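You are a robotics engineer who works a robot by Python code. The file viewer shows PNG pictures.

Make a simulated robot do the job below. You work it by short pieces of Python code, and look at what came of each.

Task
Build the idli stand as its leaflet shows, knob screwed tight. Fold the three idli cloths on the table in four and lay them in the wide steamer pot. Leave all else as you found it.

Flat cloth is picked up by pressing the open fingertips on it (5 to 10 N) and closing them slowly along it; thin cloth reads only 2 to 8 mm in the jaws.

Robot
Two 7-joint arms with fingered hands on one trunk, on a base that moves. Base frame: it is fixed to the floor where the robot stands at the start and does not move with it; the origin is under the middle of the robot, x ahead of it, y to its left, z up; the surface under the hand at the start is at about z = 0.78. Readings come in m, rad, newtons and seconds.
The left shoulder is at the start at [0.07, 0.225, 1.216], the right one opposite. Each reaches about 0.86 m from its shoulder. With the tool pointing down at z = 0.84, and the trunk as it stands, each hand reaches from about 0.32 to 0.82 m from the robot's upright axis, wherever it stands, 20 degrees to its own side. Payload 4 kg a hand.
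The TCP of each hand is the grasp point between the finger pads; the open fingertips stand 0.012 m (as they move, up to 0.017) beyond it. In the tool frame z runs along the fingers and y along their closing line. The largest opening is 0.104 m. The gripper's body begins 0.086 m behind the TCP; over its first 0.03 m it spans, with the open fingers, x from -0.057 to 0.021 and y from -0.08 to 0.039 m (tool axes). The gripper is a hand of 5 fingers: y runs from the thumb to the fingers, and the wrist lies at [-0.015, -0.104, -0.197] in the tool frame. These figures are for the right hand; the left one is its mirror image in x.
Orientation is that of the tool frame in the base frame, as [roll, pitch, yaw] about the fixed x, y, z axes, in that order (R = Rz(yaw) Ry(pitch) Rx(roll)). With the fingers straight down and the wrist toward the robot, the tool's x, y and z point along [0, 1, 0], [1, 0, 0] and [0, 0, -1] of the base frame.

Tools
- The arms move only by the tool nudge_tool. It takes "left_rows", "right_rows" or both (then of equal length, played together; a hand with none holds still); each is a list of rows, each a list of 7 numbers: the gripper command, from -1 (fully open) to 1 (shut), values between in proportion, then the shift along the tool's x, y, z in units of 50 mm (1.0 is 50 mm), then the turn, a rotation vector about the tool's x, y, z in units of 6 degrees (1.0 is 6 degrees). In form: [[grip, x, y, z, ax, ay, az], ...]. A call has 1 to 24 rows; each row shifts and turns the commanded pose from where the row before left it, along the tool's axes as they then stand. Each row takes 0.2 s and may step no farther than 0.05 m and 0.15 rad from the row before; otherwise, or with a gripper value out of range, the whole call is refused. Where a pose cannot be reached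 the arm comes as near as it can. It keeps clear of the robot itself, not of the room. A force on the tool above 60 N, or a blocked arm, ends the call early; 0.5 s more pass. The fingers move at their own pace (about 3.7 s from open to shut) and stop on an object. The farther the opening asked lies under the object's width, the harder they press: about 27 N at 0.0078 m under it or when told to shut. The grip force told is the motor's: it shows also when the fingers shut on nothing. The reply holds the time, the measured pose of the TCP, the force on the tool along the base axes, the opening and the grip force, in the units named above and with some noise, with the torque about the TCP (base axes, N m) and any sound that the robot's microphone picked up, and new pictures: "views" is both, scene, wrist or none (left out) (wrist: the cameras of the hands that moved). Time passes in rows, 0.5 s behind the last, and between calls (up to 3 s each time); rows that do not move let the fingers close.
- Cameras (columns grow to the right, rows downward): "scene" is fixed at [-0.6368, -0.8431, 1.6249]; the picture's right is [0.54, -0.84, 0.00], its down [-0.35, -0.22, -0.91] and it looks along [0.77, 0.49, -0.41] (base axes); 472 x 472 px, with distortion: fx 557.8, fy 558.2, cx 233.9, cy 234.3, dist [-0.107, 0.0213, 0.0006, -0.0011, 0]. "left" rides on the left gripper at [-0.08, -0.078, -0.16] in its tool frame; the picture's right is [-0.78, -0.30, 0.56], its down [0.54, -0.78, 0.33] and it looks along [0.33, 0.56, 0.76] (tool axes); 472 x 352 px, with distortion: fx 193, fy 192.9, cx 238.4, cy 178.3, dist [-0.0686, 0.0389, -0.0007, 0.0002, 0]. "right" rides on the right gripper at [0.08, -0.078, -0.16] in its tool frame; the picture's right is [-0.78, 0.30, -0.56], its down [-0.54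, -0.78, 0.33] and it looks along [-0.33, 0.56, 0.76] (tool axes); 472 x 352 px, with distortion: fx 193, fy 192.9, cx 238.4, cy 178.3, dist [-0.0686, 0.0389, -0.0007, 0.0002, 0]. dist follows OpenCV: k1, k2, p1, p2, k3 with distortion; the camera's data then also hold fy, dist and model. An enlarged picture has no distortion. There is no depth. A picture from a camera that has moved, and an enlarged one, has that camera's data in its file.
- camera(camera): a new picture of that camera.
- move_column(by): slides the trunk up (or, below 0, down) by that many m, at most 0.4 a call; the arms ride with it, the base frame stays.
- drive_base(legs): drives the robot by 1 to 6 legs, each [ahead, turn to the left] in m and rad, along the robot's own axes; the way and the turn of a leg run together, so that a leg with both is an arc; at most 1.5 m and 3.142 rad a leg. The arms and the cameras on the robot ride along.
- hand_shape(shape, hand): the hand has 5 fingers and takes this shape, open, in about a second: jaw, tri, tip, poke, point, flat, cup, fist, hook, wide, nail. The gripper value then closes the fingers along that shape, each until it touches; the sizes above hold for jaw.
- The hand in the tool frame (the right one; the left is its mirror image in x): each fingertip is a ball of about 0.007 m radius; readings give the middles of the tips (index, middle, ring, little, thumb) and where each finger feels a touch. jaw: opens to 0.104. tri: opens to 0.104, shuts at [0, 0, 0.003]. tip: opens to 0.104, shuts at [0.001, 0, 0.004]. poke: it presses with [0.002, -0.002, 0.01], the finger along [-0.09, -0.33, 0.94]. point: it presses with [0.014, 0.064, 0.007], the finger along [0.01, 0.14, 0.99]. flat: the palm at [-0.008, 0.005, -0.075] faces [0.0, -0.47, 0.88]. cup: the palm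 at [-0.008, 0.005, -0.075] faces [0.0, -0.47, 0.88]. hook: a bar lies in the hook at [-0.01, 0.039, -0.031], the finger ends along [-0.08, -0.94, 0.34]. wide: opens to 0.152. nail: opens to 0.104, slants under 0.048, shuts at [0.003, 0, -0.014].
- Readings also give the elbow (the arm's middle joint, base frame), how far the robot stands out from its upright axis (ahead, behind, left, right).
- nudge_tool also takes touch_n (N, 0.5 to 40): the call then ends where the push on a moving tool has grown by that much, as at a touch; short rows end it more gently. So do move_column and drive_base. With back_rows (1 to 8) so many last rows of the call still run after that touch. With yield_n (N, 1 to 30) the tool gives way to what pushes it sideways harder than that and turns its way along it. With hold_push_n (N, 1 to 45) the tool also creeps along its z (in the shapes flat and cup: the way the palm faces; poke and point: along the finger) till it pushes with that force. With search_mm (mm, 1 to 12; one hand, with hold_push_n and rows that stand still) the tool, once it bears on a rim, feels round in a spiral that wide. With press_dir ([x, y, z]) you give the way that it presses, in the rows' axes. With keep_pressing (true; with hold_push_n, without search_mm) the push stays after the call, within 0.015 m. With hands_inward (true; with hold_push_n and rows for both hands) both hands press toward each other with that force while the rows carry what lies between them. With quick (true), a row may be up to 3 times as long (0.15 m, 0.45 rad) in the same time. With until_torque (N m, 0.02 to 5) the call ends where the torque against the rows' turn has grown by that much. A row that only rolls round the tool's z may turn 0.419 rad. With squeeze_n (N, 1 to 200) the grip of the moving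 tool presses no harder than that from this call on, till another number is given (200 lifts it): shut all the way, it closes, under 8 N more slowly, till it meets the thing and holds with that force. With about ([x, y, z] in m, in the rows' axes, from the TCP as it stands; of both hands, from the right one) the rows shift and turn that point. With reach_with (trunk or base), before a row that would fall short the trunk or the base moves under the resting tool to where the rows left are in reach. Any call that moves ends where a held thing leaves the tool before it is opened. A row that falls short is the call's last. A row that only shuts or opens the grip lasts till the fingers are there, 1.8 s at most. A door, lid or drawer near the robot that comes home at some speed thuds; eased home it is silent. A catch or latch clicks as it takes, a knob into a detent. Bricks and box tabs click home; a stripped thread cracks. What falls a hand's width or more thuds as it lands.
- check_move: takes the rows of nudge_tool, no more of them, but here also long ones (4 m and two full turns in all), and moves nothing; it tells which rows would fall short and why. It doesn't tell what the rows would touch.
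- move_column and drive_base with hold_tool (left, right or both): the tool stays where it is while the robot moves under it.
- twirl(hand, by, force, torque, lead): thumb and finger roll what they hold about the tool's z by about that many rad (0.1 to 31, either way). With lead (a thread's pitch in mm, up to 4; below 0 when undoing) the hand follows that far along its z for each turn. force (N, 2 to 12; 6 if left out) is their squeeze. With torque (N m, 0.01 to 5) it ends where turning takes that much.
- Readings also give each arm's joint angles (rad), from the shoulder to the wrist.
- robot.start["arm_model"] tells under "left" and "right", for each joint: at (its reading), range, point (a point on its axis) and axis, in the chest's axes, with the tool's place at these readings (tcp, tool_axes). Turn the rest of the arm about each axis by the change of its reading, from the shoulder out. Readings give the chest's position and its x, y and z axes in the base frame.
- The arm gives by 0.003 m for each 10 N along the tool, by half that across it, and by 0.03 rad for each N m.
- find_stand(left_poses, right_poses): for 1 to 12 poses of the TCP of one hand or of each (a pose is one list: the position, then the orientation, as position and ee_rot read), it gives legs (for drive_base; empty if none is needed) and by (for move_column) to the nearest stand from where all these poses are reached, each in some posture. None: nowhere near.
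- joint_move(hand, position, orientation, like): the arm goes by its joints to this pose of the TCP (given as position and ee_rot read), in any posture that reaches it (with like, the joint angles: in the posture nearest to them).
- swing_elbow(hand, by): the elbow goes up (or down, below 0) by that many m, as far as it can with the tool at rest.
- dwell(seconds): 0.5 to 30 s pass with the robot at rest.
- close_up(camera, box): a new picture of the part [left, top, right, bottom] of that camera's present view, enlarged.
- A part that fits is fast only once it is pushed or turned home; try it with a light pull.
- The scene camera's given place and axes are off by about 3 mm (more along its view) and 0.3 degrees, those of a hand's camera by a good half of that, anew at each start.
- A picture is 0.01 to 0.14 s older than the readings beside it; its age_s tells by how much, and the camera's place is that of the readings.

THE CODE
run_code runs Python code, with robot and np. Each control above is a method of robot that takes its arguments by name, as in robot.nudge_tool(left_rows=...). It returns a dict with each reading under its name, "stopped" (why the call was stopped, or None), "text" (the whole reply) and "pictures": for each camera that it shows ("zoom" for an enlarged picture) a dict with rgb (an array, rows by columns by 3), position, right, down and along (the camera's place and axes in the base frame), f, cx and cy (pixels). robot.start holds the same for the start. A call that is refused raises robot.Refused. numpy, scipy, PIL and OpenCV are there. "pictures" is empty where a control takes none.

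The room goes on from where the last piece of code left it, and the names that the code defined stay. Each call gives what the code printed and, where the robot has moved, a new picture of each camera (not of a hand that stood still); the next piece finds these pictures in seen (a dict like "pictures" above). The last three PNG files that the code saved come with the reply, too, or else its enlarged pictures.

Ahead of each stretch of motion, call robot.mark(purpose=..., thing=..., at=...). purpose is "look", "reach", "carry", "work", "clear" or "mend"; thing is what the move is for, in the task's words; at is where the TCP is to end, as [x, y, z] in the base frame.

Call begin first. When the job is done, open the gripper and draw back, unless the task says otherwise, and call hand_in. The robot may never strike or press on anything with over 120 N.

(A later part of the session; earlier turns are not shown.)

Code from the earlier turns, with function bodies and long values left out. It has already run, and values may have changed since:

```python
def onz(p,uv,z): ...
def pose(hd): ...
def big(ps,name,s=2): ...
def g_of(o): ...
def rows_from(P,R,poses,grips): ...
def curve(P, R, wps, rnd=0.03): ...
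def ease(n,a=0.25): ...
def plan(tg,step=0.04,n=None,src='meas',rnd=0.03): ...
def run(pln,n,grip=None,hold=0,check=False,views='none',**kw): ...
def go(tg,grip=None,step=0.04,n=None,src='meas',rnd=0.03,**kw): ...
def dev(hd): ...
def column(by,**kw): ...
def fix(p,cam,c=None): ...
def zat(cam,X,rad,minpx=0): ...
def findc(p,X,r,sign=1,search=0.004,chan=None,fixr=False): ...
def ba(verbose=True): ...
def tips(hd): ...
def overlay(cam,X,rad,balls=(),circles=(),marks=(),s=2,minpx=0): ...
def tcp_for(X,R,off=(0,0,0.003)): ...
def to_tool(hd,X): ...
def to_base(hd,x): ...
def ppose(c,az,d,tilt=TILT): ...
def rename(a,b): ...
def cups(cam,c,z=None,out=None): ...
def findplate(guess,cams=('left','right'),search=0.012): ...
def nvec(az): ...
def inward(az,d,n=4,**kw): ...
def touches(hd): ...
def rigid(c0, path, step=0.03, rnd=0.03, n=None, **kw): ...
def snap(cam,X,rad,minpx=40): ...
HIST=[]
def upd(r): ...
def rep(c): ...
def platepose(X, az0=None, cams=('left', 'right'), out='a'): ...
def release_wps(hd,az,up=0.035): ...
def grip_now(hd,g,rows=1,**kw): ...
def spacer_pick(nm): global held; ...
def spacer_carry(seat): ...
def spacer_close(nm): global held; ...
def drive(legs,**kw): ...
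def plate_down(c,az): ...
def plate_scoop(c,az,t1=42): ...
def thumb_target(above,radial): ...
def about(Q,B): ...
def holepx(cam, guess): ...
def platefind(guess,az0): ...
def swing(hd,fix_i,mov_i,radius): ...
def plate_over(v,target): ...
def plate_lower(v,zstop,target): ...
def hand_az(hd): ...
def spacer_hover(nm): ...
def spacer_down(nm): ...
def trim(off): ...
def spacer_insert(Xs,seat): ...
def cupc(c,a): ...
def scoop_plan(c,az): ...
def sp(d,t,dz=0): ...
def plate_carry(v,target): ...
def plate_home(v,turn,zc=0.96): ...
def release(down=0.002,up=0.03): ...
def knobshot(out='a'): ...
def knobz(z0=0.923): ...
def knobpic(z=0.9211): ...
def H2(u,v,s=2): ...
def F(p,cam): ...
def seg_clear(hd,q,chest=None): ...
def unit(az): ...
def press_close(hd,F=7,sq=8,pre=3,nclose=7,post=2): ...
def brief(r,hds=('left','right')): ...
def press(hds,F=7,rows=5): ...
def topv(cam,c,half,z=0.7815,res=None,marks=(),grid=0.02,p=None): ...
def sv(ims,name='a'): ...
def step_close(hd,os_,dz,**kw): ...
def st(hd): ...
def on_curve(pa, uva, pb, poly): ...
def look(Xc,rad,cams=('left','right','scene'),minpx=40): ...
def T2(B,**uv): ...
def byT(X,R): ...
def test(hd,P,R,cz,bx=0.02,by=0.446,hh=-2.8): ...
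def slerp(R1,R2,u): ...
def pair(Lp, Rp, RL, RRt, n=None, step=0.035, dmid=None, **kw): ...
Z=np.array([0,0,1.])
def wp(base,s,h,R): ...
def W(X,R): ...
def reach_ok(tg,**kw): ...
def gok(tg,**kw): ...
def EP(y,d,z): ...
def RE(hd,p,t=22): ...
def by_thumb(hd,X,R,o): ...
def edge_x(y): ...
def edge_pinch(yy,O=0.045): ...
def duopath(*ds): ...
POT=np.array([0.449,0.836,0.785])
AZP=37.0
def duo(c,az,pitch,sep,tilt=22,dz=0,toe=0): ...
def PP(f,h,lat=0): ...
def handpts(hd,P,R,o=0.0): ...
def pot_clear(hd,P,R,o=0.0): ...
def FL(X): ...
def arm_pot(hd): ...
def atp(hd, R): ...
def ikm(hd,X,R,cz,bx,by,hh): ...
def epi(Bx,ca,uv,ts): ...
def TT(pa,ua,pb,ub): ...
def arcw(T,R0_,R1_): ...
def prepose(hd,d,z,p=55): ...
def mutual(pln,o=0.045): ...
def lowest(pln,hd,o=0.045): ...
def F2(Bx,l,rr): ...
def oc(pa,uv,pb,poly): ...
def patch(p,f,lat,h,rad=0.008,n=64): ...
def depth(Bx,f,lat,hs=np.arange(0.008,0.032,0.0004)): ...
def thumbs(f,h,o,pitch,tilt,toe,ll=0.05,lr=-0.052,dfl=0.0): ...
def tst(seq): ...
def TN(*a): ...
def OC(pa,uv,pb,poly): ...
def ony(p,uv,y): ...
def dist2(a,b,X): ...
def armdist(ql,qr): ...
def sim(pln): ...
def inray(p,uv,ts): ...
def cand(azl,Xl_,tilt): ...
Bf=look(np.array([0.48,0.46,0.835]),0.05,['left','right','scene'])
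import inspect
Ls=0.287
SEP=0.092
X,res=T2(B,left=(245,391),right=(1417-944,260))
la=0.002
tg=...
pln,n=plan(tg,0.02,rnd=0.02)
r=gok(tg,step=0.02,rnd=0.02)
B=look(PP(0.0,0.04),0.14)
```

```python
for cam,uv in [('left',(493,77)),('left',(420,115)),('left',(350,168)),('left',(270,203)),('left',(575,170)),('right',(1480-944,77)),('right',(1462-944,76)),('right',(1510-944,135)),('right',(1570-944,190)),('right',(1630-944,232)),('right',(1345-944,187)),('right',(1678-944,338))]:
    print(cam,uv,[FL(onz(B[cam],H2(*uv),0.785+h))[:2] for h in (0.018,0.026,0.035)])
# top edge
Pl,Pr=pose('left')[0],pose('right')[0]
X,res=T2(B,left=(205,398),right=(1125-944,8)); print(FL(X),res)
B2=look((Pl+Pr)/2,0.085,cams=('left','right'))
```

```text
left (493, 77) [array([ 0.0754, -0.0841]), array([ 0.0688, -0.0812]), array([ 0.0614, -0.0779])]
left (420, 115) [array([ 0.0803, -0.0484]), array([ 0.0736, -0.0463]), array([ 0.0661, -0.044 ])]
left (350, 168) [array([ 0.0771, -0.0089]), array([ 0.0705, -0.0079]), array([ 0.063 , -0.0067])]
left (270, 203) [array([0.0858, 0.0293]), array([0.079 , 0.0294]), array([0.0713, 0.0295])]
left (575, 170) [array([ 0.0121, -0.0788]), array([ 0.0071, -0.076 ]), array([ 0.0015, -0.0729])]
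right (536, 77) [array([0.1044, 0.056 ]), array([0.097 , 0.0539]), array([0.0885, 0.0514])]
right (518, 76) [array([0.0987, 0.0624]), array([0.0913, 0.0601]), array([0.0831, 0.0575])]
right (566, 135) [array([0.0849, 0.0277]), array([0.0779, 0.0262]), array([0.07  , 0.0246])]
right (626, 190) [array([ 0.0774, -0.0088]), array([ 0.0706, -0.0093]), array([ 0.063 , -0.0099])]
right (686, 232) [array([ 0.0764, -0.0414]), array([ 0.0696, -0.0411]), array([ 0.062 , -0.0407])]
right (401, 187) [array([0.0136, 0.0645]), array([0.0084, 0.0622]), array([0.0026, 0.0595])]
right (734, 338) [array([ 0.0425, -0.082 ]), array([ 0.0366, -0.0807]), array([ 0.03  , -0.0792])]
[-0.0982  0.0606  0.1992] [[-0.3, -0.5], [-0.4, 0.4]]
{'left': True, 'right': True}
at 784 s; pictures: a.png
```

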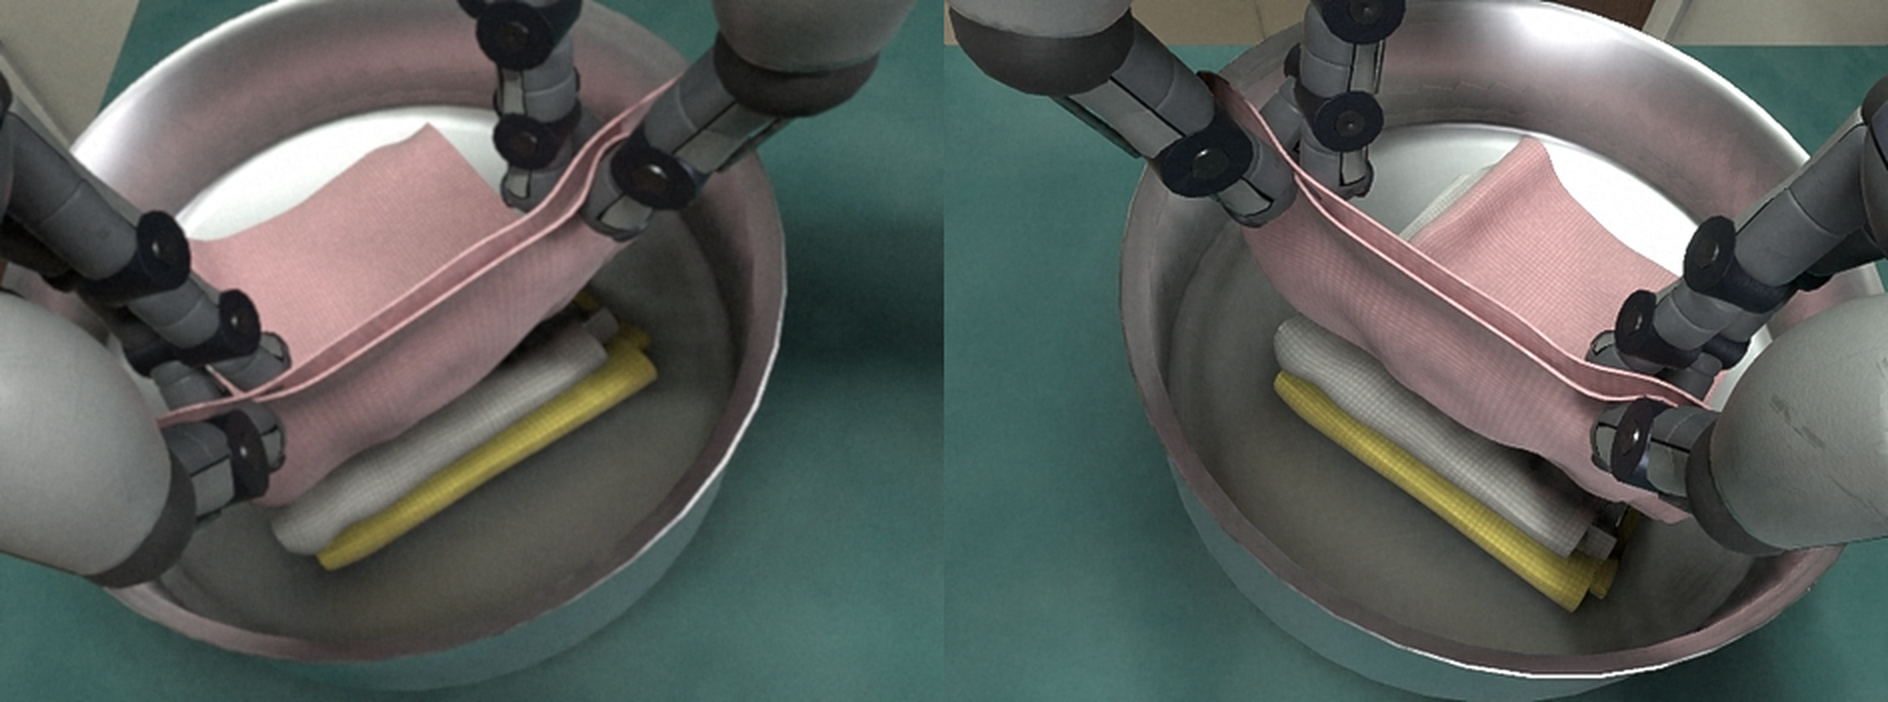

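```python
def info(d,o):
    out=[]
    for hd in ('left','right'):
        P,R=d[hd][0],d[hd][1]
        X,rad=handpts(hd,P,R,o); k=(X[:,2]-rad).argmin()
        out.append((hd,pot_clear(hd,P,R,o),'low',round((X[k,2]-rad[k])-POT[2],4),int(k)))
    A,ra=handpts('left',d['left'][0],d['left'][1],o); Bq,rb=handpts('right',d['right'][0],d['right'][1],o)
    return out,round((np.linalg.norm(A[:,None]-Bq[None],axis=2)-ra[:,None]-rb[None]).min(),4)
for f in (0.04,0.045,0.049):
  for pitch in (-5,0,5,10):
    for tilt,toe in ((12,16),(11,20),(13,20)):
        print(f,pitch,tilt,toe,info(duo(PP(f,0.04,0.0),AZP,pitch,SEP,tilt,toe=toe),0))
```

```text
0.04 -5 12 16 ([('left', (np.float64(0.0047), 10), 'low', np.float64(0.0276), 1), ('right', (np.float64(0.0047), 10), 'low', np.float64(0.0276), 1)], np.float64(-0.0089))
0.04 -5 11 20 ([('left', (np.float64(0.0055), 10), 'low', np.float64(0.0277), 1), ('right', (np.float64(0.0055), 10), 'low', np.float64(0.0277), 1)], np.float64(-0.0044))
0.04 -5 13 20 ([('left', (np.float64(0.004), 10), 'low', np.float64(0.0274), 1), ('right', (np.float64(0.004), 10), 'low', np.float64(0.0274), 1)], np.float64(0.007))
0.04 0 12 16 ([('left', (np.float64(0.0064), 10), 'low', np.float64(0.0282), 1), ('right', (np.float64(0.0064), 10), 'low', np.float64(0.0282), 1)], np.float64(-0.0003))
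0.04 0 11 20 ([('left', (np.float64(0.0071), 10), 'low', np.float64(0.0283), 1), ('right', (np.float64(0.0071), 10), 'low', np.float64(0.0283), 1)], np.float64(0.0062))
0.04 0 13 20 ([('left', (np.float64(0.0054), 10), 'low', np.float64(0.028), 1), ('right', (np.float64(0.0054), 10), 'low', np.float64(0.028), 1)], np.float64(0.0178))
0.04 5 12 16 ([('left', (np.float64(0.008), 10), 'low', np.float64(0.0288), 1), ('right', (np.float64(0.008), 10), 'low', np.float64(0.0288), 1)], np.float64(0.008))
0.04 5 11 20 ([('left', (np.float64(0.0087), 10), 'low', np.float64(0.0289), 1), ('right', (np.float64(0.0087), 10), 'low', np.float64(0.0289), 1)], np.float64(0.0165))
0.04 5 13 20 ([('left', (np.float64(0.0068), 10), 'low', np.float64(0.0286), 1), ('right', (np.float64(0.0068), 10), 'low', np.float64(0.0286), 1)], np.float64(0.0281))
0.04 10 12 16 ([('left', (np.float64(0.0096), 10), 'low', np.float64(0.0294), 1), ('right', (np.float64(0.0096), 10), 'low', np.float64(0.0294), 1)], np.float64(0.0159))
0.04 10 11 20 ([('left', (np.float64(0.0102), 10), 'low', np.float64(0.0296), 1), ('right', (np.float64(0.0102), 10), 'low', np.float64(0.0296), 1)], np.float64(0.0262))
0.04 10 13 20 ([('left', (np.float64(0.0081), 10), 'low', np.float64(0.0293), 1), ('right', (np.float64(0.0081), 10), 'low', np.float64(0.0293), 1)], np.float64(0.038))
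0.045 -5 12 16 ([('left', (np.float64(0.0015), 10), 'low', np.float64(0.0276), 1), ('right', (np.float64(0.0015), 10), 'low', np.float64(0.0276), 1)], np.float64(-0.0089))
0.045 -5 11 20 ([('left', (np.float64(0.0021), 10), 'low', np.float64(0.0277), 1), ('right', (np.float64(0.0021), 10), 'low', np.float64(0.0277), 1)], np.float64(-0.0044))
0.045 -5 13 20 ([('left', (np.float64(0.0006), 10), 'low', np.float64(0.0274), 1), ('right', (np.float64(0.0006), 10), 'low', np.float64(0.0274), 1)], np.float64(0.007))
0.045 0 12 16 ([('left', (np.float64(0.0033), 10), 'low', np.float64(0.0282), 1), ('right', (np.float64(0.0033), 10), 'low', np.float64(0.0282), 1)], np.float64(-0.0003))
0.045 0 11 20 ([('left', (np.float64(0.0039), 10), 'low', np.float64(0.0283), 1), ('right', (np.float64(0.0039), 10), 'low', np.float64(0.0283), 1)], np.float64(0.0062))
0.045 0 13 20 ([('left', (np.float64(0.0021), 10), 'low', np.float64(0.028), 1), ('right', (np.float64(0.0021), 10), 'low', np.float64(0.028), 1)], np.float64(0.0178))
0.045 5 12 16 ([('left', (np.float64(0.0051), 10), 'low', np.float64(0.0288), 1), ('right', (np.float64(0.0051), 10), 'low', np.float64(0.0288), 1)], np.float64(0.008))
0.045 5 11 20 ([('left', (np.float64(0.0057), 10), 'low', np.float64(0.0289), 1), ('right', (np.float64(0.0057), 10), 'low', np.float64(0.0289), 1)], np.float64(0.0165))
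0.045 5 13 20 ([('left', (np.float64(0.0037), 10), 'low', np.float64(0.0286), 1), ('right', (np.float64(0.0037), 10), 'low', np.float64(0.0286), 1)], np.float64(0.0281))
0.045 10 12 16 ([('left', (np.float64(0.0068), 10), 'low', np.float64(0.0294), 1), ('right', (np.float64(0.0068), 10), 'low', np.float64(0.0294), 1)], np.float64(0.0159))
0.045 10 11 20 ([('left', (np.float64(0.0073), 10), 'low', np.float64(0.0296), 1), ('right', (np.float64(0.0073), 10), 'low', np.float64(0.0296), 1)], np.float64(0.0262))
0.045 10 13 20 ([('left', (np.float64(0.0052), 10), 'low', np.float64(0.0293), 1), ('right', (np.float64(0.0052), 10), 'low', np.float64(0.0293), 1)], np.float64(0.038))
0.049 -5 12 16 ([('left', (np.float64(-0.0012), 10), 'low', np.float64(0.0276), 1), ('right', (np.float64(-0.0012), 10), 'low', np.float64(0.0276), 1)], np.float64(-0.0089))
0.049 -5 11 20 ([('left', (np.float64(-0.0007), 10), 'low', np.float64(0.0277), 1), ('right', (np.float64(-0.0007), 10), 'low', np.float64(0.0277), 1)], np.float64(-0.0044))
0.049 -5 13 20 ([('left', (np.float64(-0.0022), 10), 'low', np.float64(0.0274), 1), ('right', (np.float64(-0.0022), 10), 'low', np.float64(0.0274), 1)], np.float64(0.007))
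0.049 0 12 16 ([('left', (np.float64(0.0007), 10), 'low', np.float64(0.0282), 1), ('right', (np.float64(0.0007), 10), 'low', np.float64(0.0282), 1)], np.float64(-0.0003))
0.049 0 11 20 ([('left', (np.float64(0.0013), 10), 'low', np.float64(0.0283), 1), ('right', (np.float64(0.0013), 10), 'low', np.float64(0.0283), 1)], np.float64(0.0062))
0.049 0 13 20 ([('left', (np.float64(-0.0006), 10), 'low', np.float64(0.028), 1), ('right', (np.float64(-0.0006), 10), 'low', np.float64(0.028), 1)], np.float64(0.0178))
0.049 5 12 16 ([('left', (np.float64(0.0027), 10), 'low', np.float64(0.0288), 1), ('right', (np.float64(0.0027), 10), 'low', np.float64(0.0288), 1)], np.float64(0.008))
0.049 5 11 20 ([('left', (np.float64(0.0032), 10), 'low', np.float64(0.0289), 1), ('right', (np.float64(0.0032), 10), 'low', np.float64(0.0289), 1)], np.float64(0.0165))
0.049 5 13 20 ([('left', (np.float64(0.0011), 10), 'low', np.float64(0.0286), 1), ('right', (np.float64(0.0011), 10), 'low', np.float64(0.0286), 1)], np.float64(0.0281))
0.049 10 12 16 ([('left', (np.float64(0.0045), 10), 'low', np.float64(0.0294), 1), ('right', (np.float64(0.0045), 10), 'low', np.float64(0.0294), 1)], np.float64(0.0159))
0.049 10 11 20 ([('left', (np.float64(0.0049), 10), 'low', np.float64(0.0296), 1), ('right', (np.float64(0.0049), 10), 'low', np.float64(0.0296), 1)], np.float64(0.0262))
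0.049 10 13 20 ([('left', (np.float64(0.0028), 10), 'low', np.float64(0.0293), 1), ('right', (np.float64(0.0028), 10), 'low', np.float64(0.0293), 1)], np.float64(0.038))
at 784 s; pictures: none, as the robot has not moved
```

```python
la=0.0
tg=duopath(duo(PP(-0.04,0.137,la),AZP,7,0.091,14,dz=0.004,toe=13),duo(PP(0.005,0.092,la),AZP,6,0.090,12.5,dz=0.003,toe=16),duo(PP(0.046,0.041,la),AZP,5,0.089,11,dz=0.002,toe=19))
pln,n=plan(tg,0.016,rnd=0.02); print(n,mutual(pln,0))
pc=[[pot_clear(hd,P,R,0)[0] for P,R in pln[hd][2]] for hd in pln]; print(np.round(pc,4))
print(reach_ok(tg,step=0.016,rnd=0.02))
try: print(sim(pln))
except Exception as e: print(e)
```

```text
15 [0.014 0.014 0.013 0.012 0.011 0.011 0.011 0.011 0.011 0.011 0.01  0.01  0.01  0.01  0.01 ]
[[0.0817 0.0795 0.0773 0.076  0.0759 0.0734 0.0715 0.0666 0.0574 0.0473 0.0356 0.0244 0.0158 0.01   0.0069]
 [0.078  0.0761 0.0742 0.0733 0.073  0.0708 0.0695 0.0641 0.0551 0.0452 0.0338 0.0228 0.0146 0.0091 0.0063]]
True
arms [0.014 0.014 0.013 0.012 0.011 0.011 0.011 0.011 0.011 0.011 0.01  0.01  0.01  0.01  0.01 ]
stand [0.215 0.217 0.22  0.225 0.231 0.236 0.243 0.25  0.257 0.264 0.273 0.281 0.288 0.293 0.297]
[ 0.7   0.2  -1.16  1.23  0.27 -0.78  0.94] [ 0.42  0.31 -0.46  1.28  0.75 -0.85 -0.17]
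(array([ 0.6994,  0.1963, -1.1556,  1.2282,  0.2747, -0.7825,  0.9446]), array([ 0.4225,  0.3092, -0.4581,  1.2801,  0.7504, -0.8542, -0.1732]))
at 784 s; pictures: scene
```

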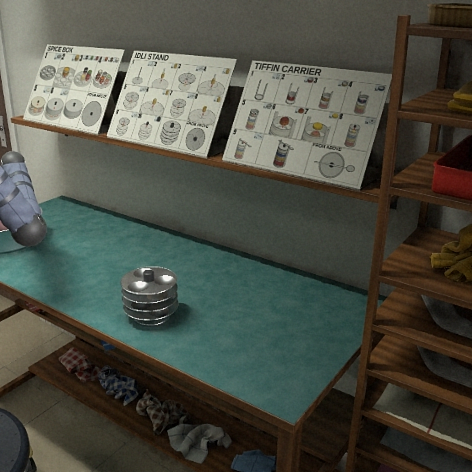

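```python
robot.mark(purpose='work',thing='pink idli cloth: second fold in the steamer pot',at=[float(x) for x in PP(0.046,0.041,la)])
r=gok(tg,step=0.016,rnd=0.02); brief(r)
print(FL(pose('left')[0]),FL(pose('right')[0]),arm_pot('left'),arm_pot('right'))
B=look(PP(0.0,0.03),0.11,cams=('left','right'))
```

```text
left [0.4581 0.8999 0.8295] F [-0.2, -1.7, 0.5] open 0.0 ff 10.4 el [0.038, 1.009, 1.069] None
right [0.5129 0.8279 0.8267] F [-2.1, 0.4, -0.7] open 0.0 ff 10.4 el [0.283, 0.468, 1.032] None
t 787.4 stop None clear 0.296 {}
[0.0457 0.0456 0.0445] [ 0.0462 -0.0449  0.0417] 0.085 0.082
{'left': True, 'right': True}
at 787 s; pictures: scene, right, left, a.png
```

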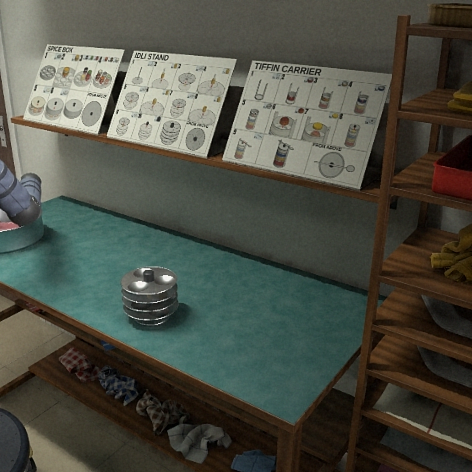

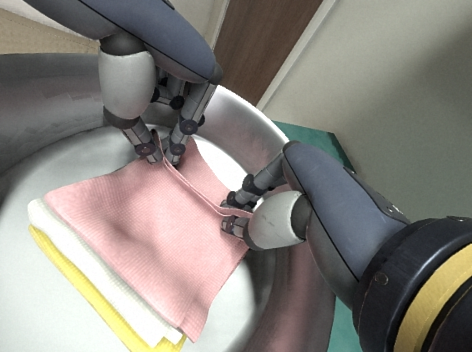

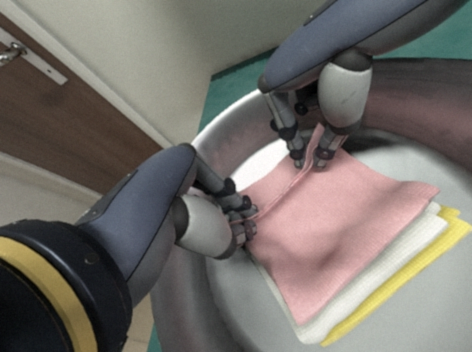

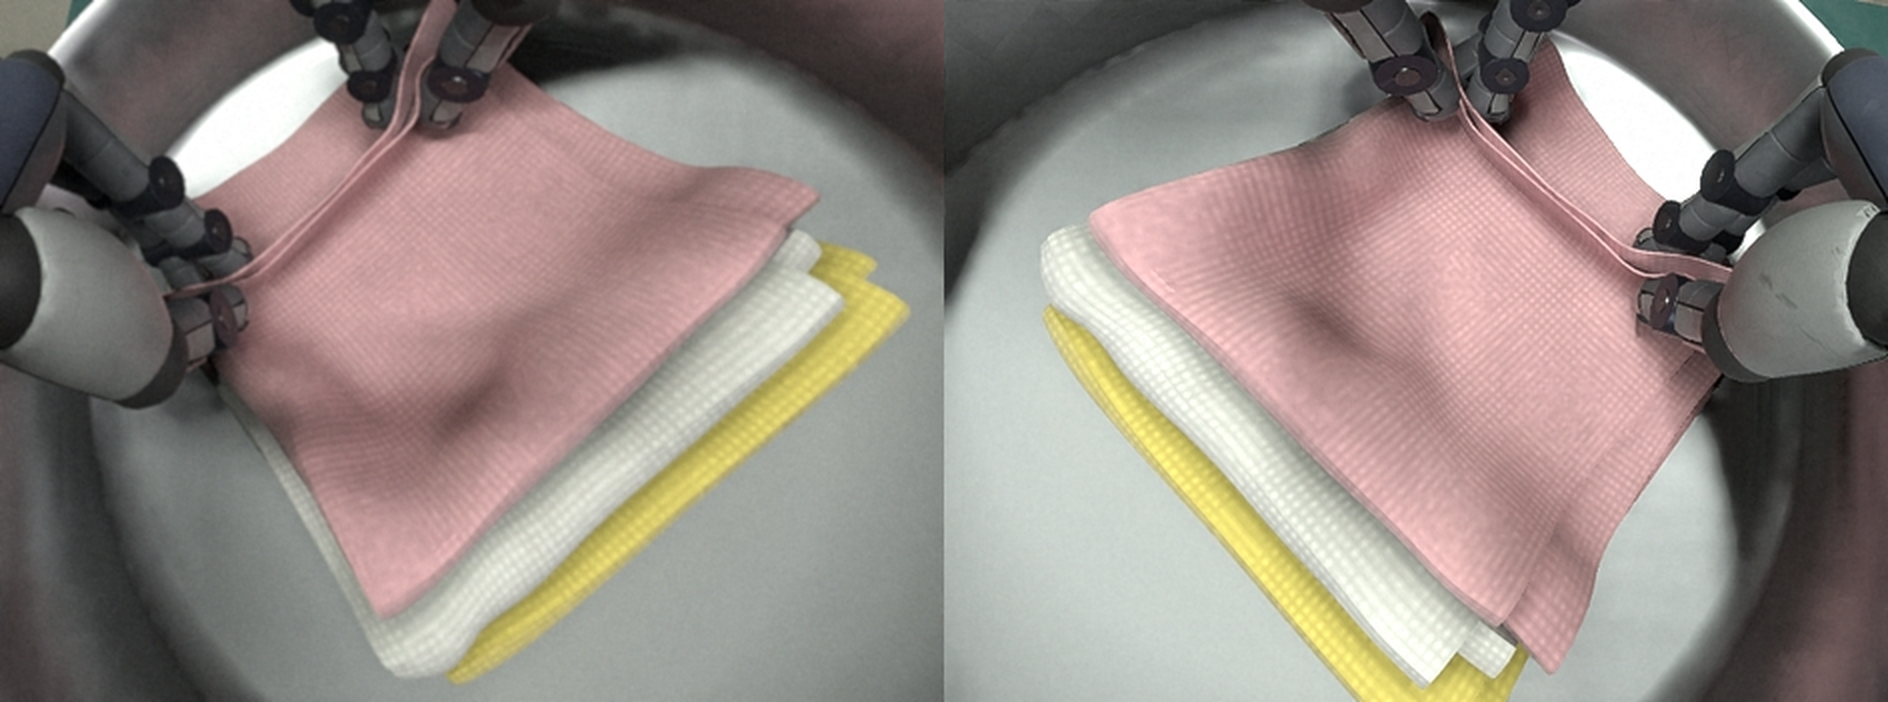

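```python
for nm,uv in {'spineL':dict(left=(385,614),right=(1091-944,218)),'spineR_top':dict(left=(787,222),right=(1507-944,625)),'spineR_in':dict(left=(820,195),right=(1553-944,674)),'stripL':dict(left=(166,295),right=(1432-944,17))}.items():
    X,res=T2(B,**uv); print(nm,FL(X),res)
for cam,uv in [('left',(270,155)),('left',(200,197)),('left',(340,85)),('right',(1590-944,125)),('right',(1650-944,190)),('right',(1552-944,42))]:
    print(cam,uv,[FL(onz(B[cam],H2(*uv),0.785+h))[:2] for h in (0.02,0.026,0.035)])
for hd in ('left','right'): print(hd,[FL(t) for t in tips(hd)])
o=0.02
d1=thumbs(0.039,0.038,o,8,11,19,0.047,-0.047); d2=thumbs(0.048,0.038,o,17,10.5,21,0.041,-0.042); d3=thumbs(0.057,0.038,o,26,10.3,23,0.034,-0.034)
for d in (d1,d2,d3): print(info(d,o), FL(d['left'][0]),FL(d['right'][0]))
```

```text
spineL [-0.0503  0.0625  0.0475] [[-0.8, -1.1], [-1.3, 0.7]]
spineR_top [-0.0502 -0.0641  0.0437] [[0.0, 0.0], [0.0, -0.0]]
spineR_in [-0.0503 -0.0827  0.029 ] [[-0.0, -0.0], [-0.0, 0.0]]
stripL [0.0324 0.0563 0.0711] [[-0.7, -0.9], [-0.9, 0.7]]
left (270, 155) [array([ 0.079 , -0.0005]), array([0.0747, 0.0004]), array([0.0683, 0.0019])]
left (200, 197) [array([0.0874, 0.0315]), array([0.0828, 0.0314]), array([0.076 , 0.0313])]
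left (340, 85) [array([ 0.0808, -0.0407]), array([ 0.0764, -0.0385]), array([ 0.0699, -0.0352])]
right (646, 125) [array([0.0808, 0.0173]), array([0.0763, 0.0158]), array([0.0697, 0.0136])]
right (706, 190) [array([ 0.0775, -0.0179]), array([ 0.0731, -0.0183]), array([ 0.0666, -0.0188])]
right (608, 42) [array([0.099 , 0.0553]), array([0.0939, 0.0526]), array([0.0864, 0.0485])]
left [array([0.041 , 0.0375, 0.0432]), array([0.045 , 0.0527, 0.0405]), array([0.0494, 0.0828, 0.1043]), array([0.0507, 0.0951, 0.1058]), array([0.0317, 0.0493, 0.0418])]
right [array([ 0.0459, -0.0345,  0.0393]), array([ 0.0517, -0.0494,  0.0361]), array([ 0.0493, -0.0829,  0.0994]), array([ 0.0517, -0.0954,  0.1035]), array([ 0.0354, -0.0468,  0.0377])]
([('left', (np.float64(0.0037), 10), 'low', np.float64(0.029), 16), ('right', (np.float64(0.0037), 10), 'low', np.float64(0.029), 16)], np.float64(0.0089)) [0.0557 0.0419 0.0434] [ 0.0557 -0.0419  0.0434]
([('left', (np.float64(0.0075), 10), 'low', np.float64(0.029), 16), ('right', (np.float64(0.0069), 10), 'low', np.float64(0.029), 16)], np.float64(0.0194)) [0.0635 0.0357 0.0461] [ 0.0635 -0.0367  0.0461]
([('left', (np.float64(0.0106), 10), 'low', np.float64(0.029), 16), ('right', (np.float64(0.0106), 10), 'low', np.float64(0.029), 16)], np.float64(0.0068)) [0.0709 0.0287 0.0485] [ 0.0709 -0.0287  0.0485]
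at 787 s; pictures: none, as the robot has not moved
```

```python
Bl=zat('left',PP(-0.025,0.035,0.06),0.055,40); Br=zat('right',PP(-0.025,0.03,-0.075),0.055,40)
big([Bl,Br],'a',2)
Bl2=zat('left',PP(-0.04,0.03,-0.07),0.05,40); Br2=zat('right',PP(-0.04,0.035,0.06),0.05,40)
big([Bl2,Br2],'b',2)
print(FL(Bl['position']),FL(Br['position']))
Bl,Br,Bl2,Br2=fix(Bl,'left'),fix(Br,'right'),fix(Bl2,'left'),fix(Br2,'right')
```

```text
[-0.0566  0.0296  0.2094] [-0.0566 -0.029   0.2074]
at 787 s; pictures: a.png, b.png
```

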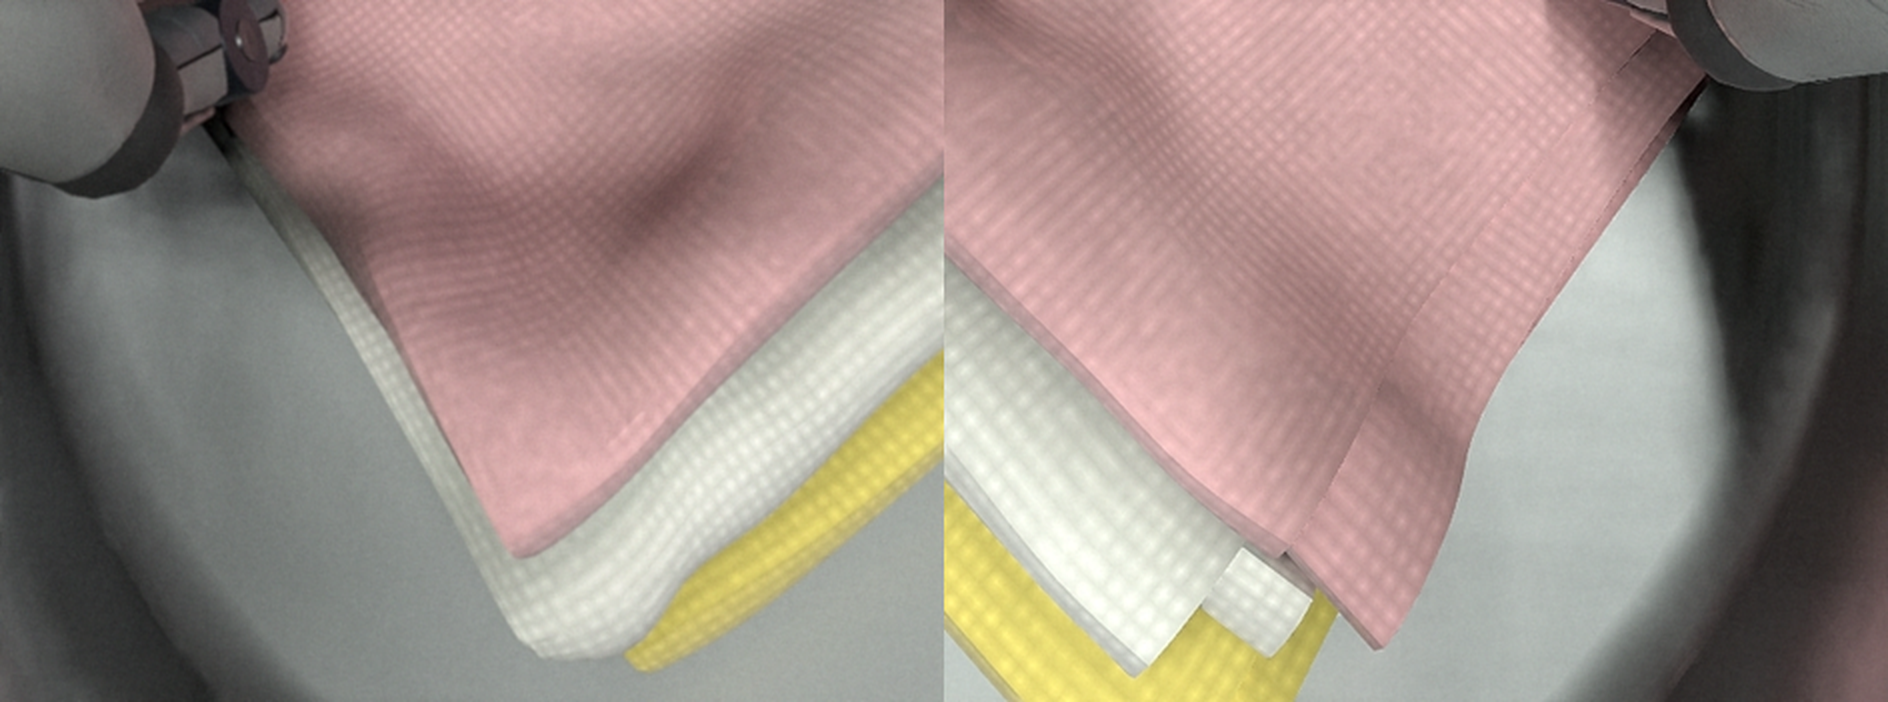

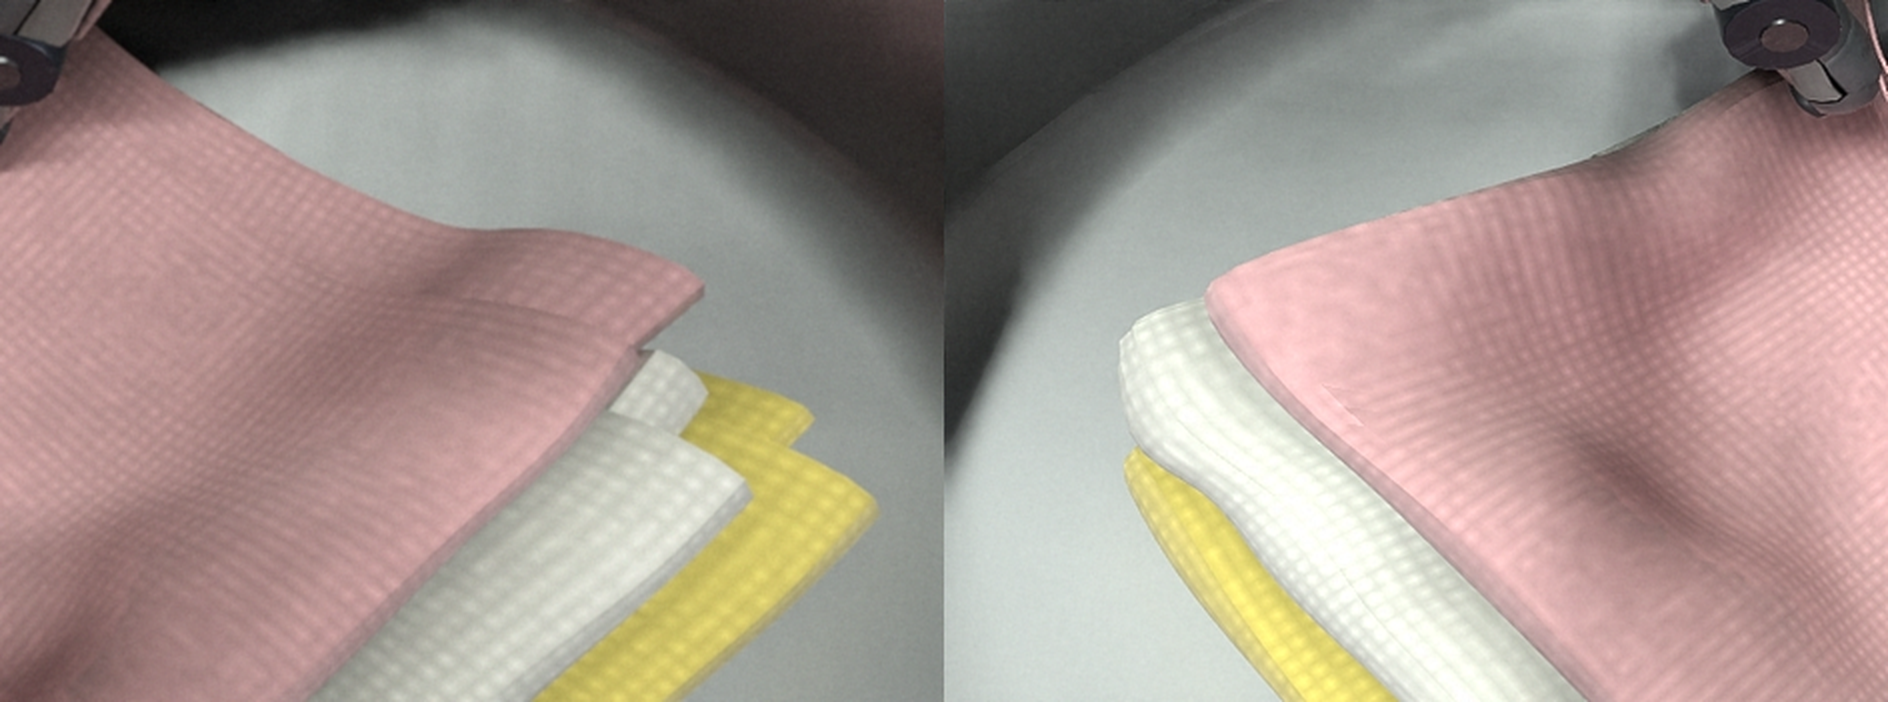

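```python
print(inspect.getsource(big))
big([Bf['left'],Bf['right']],'a',2); big([Bf['scene']],'b',2)
print(Bf['left']['position'],Bf['right']['position'])
print(type(HIST[-1]), HIST[-1].keys() if hasattr(HIST[-1],'keys') else '')
```

```text
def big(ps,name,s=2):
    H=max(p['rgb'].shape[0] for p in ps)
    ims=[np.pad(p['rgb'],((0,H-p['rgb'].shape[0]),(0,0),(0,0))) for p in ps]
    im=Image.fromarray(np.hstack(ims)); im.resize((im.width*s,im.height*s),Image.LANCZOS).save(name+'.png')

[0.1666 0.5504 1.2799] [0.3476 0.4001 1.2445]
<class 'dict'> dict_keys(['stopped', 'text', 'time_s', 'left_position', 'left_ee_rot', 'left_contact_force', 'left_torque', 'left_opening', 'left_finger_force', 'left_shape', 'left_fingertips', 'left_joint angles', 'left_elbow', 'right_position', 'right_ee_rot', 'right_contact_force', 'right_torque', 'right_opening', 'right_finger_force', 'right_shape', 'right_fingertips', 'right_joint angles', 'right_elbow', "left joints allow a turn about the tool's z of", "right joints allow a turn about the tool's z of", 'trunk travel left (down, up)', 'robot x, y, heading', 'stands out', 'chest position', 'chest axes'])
at 787 s; pictures: a.png, b.png
```

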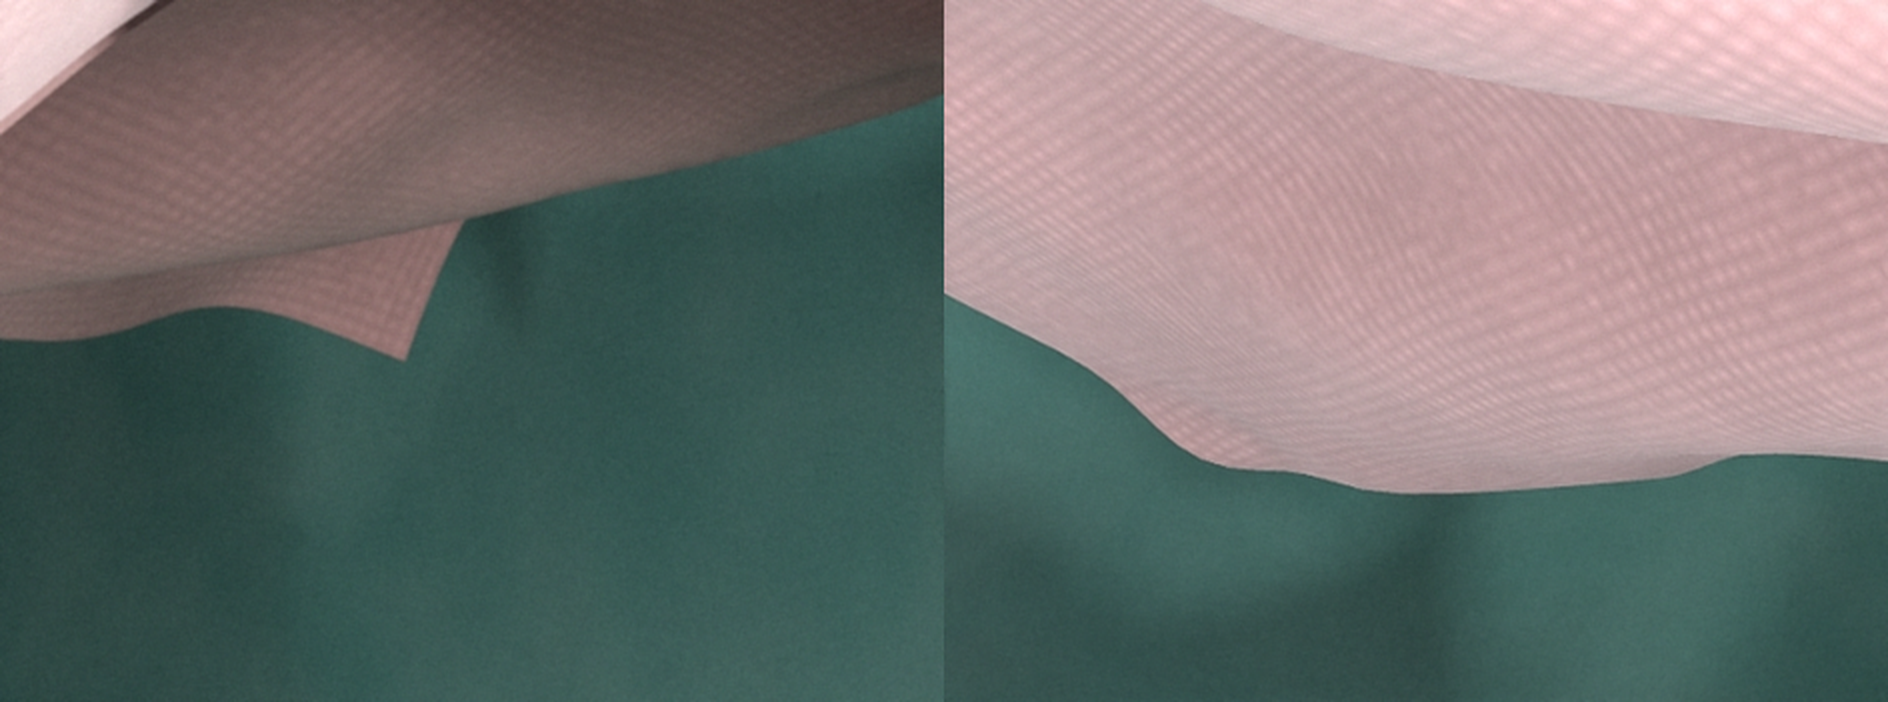

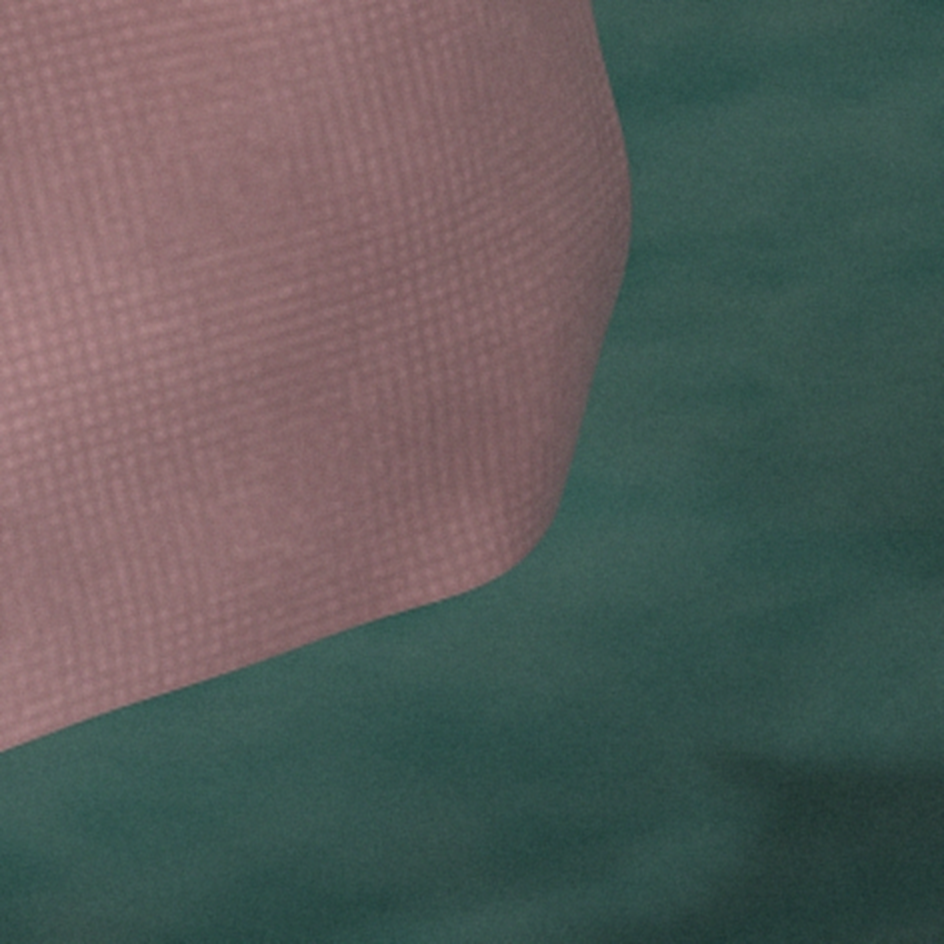

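```python
o=0.02
def th2(f,hl,hr,pitch,tilt,toe,ll,lr):
    a=thumbs(f,hl,o,pitch,tilt,toe,ll,lr); b=thumbs(f,hr,o,pitch,tilt,toe,ll,lr)
    return {'left':a['left'],'right':b['right']}
d1=th2(0.036,0.0405,0.038,10,11,19,0.047,-0.046); d2=th2(0.047,0.040,0.0375,18,10.6,21,0.041,-0.041); d3=th2(0.058,0.039,0.037,26,10.4,23,0.034,-0.034)
pA,nA=plan(duopath(d1),n=4)
pB={}
for hd in ('left','right'):
    fn,L_=curve(d1[hd][0],d1[hd][1],[d2[hd],d3[hd]],0.005)
    pB[hd]=[fn(u) for u in (0.15,0.36,0.58,0.78,0.92,1.0)]
pln={hd:(pA[hd][0],pA[hd][1],pA[hd][2]+pB[hd]) for hd in pA}; n=10
print(mutual(pln,o)); print(np.round([[pot_clear(hd,P,R,o)[0] for P,R in pln[hd][2]] for hd in pln],4))
run(pln,n,{'left':g_of(o),'right':g_of(o)},check=True)
```

```text
[0.01  0.011 0.011 0.012 0.014 0.018 0.018 0.012 0.009 0.007]
[[0.0069 0.0072 0.0075 0.0077 0.0083 0.0091 0.0098 0.0102 0.0104 0.0105]
 [0.0062 0.0066 0.007  0.0073 0.0076 0.008  0.0084 0.0089 0.0091 0.0093]]
every row is in reach
left fingertips at the last pose, as now bent (base frame): [[0.49, 0.893, 0.832], [0.487, 0.909, 0.829], [0.451, 0.931, 0.887], [0.446, 0.942, 0.888], [0.477, 0.898, 0.826]]
right fingertips at the last pose, as now bent (base frame): [[0.517, 0.864, 0.832], [0.531, 0.858, 0.829], [0.539, 0.811, 0.884], [0.549, 0.803, 0.887], [0.518, 0.85, 0.825]]
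at 787 s; pictures: scene
```

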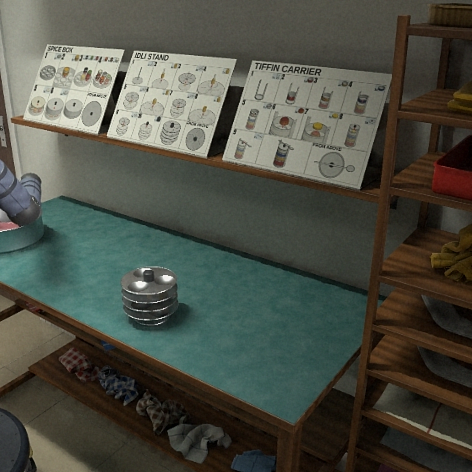

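```python
robot.mark(purpose='work',thing='pink idli cloth: let go and lay its end flat',at=[float(x) for x in (d3['left'][0]+d3['right'][0])/2])
r=run(pln,n,{'left':g_of(o),'right':g_of(o)}); brief(r)
for hd in ('left','right'): print(hd,[FL(t) for t in np.array(tips(hd))[[0,1,4]]])
B=look(PP(0.02,0.03),0.11,cams=('left','right'))
```

```text
left [0.4891 0.902  0.8343] F [0.6, -0.6, -0.6] open 0.0198 ff 0.0 el [0.012, 0.979, 1.037] None
right [0.5238 0.8554 0.8333] F [-1.0, -0.4, 0.8] open 0.0211 ff 0.0 el [0.269, 0.456, 1.024] None
t 790.0 stop None clear 0.285 {}
left [array([0.0833, 0.0145, 0.054 ]), array([0.0914, 0.028 , 0.052 ]), array([0.0584, 0.0347, 0.039 ])]
right [array([ 0.0832, -0.0149,  0.054 ]), array([ 0.0911, -0.0308,  0.0516]), array([ 0.0571, -0.0347,  0.0375])]
{'left': True, 'right': True}
at 790 s; pictures: scene, right, left, a.png
```

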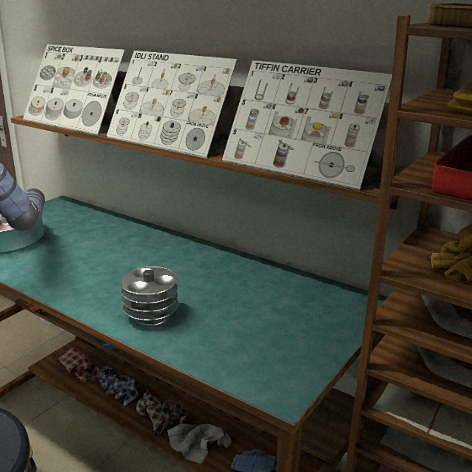

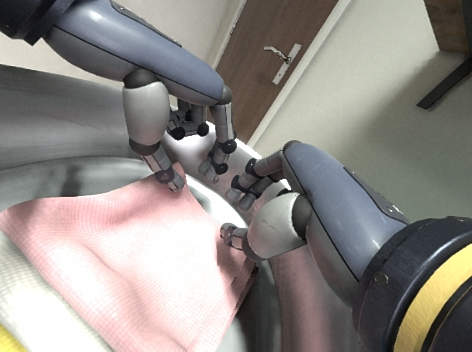

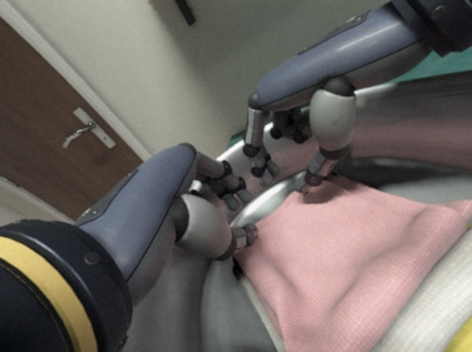

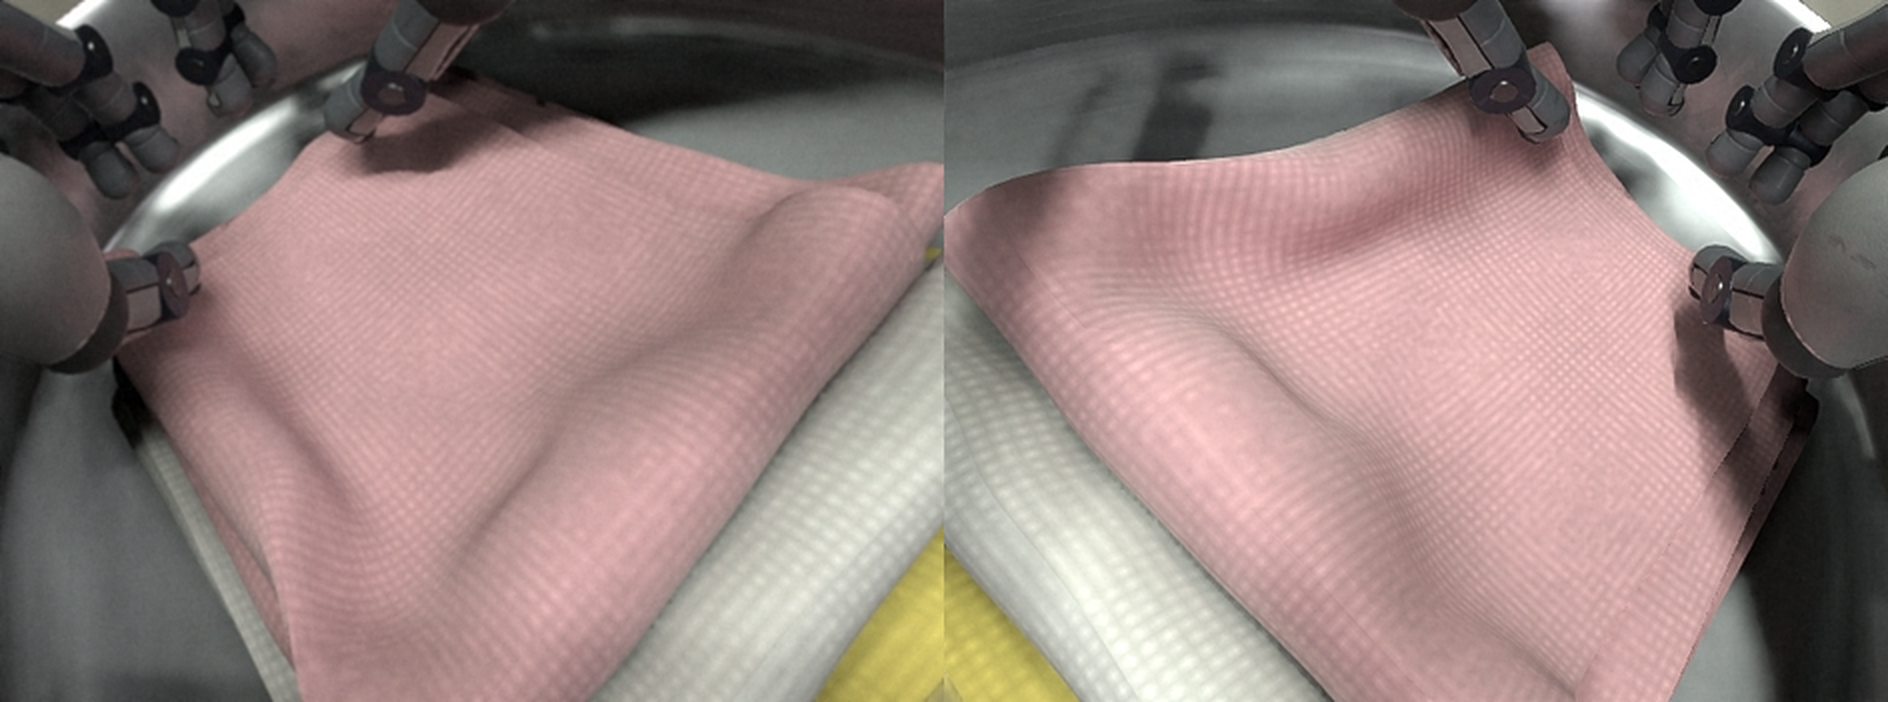

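```python
Pl,Rl=pose('left'); Pr,Rr=pose('right')
e0={'left':W(Pl+Z*0.02,Rl),'right':W(Pr+Z*0.02,Rr)}
e1_=duo(PP(0.045,0.125,0),AZP,20,0.10,13,toe=18)
e2_=duo(PP(-0.03,0.21,0),AZP,14,0.30,18,toe=6)
tg=duopath(e0,e1_,e2_)
pln,n=plan(tg,0.028,rnd=0.03); print(n)
hs=[FL(P)[2] for P,R in pln['left'][2]]
gs=[g_of(0.02) if h<0.115 else -1.0 for h in hs]; print(np.round(hs,3),gs)
print(mutual(pln,0.03)); print(np.round([[pot_clear(hd,P,R,0.02 if h<0.115 else 0.06)[0] for (P,R),h in zip(pln[hd][2],hs)] for hd in pln],4))
print(reach_ok(tg,step=0.028,rnd=0.03)); sim(pln)
```

```text
11
[0.059 0.075 0.097 0.119 0.138 0.153 0.168 0.184 0.198 0.208 0.213] [0.6153846153846154, 0.6153846153846154, 0.6153846153846154, -1.0, -1.0, -1.0, -1.0, -1.0, -1.0, -1.0, -1.0]
[0.005 0.009 0.026 0.047 0.075 0.104 0.134 0.165 0.193 0.213 0.224]
[[0.017  0.0269 0.0393 0.0472 0.0607 0.0603 0.0642 0.0755 0.0903 0.102  0.1089]
 [0.0162 0.0267 0.0391 0.0469 0.0607 0.0603 0.0642 0.0755 0.0903 0.102  0.1089]]
True
arms [0.015 0.02  0.036 0.053 0.075 0.104 0.134 0.165 0.193 0.213 0.224]
stand [0.282 0.276 0.267 0.258 0.247 0.233 0.221 0.209 0.2   0.194 0.191]
[ 0.47  0.58 -0.89  2.14  0.11 -1.21  1.18] [ 0.12  0.63 -0.07  1.94  0.9  -1.03  0.13]
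at 790 s; pictures: scene
```

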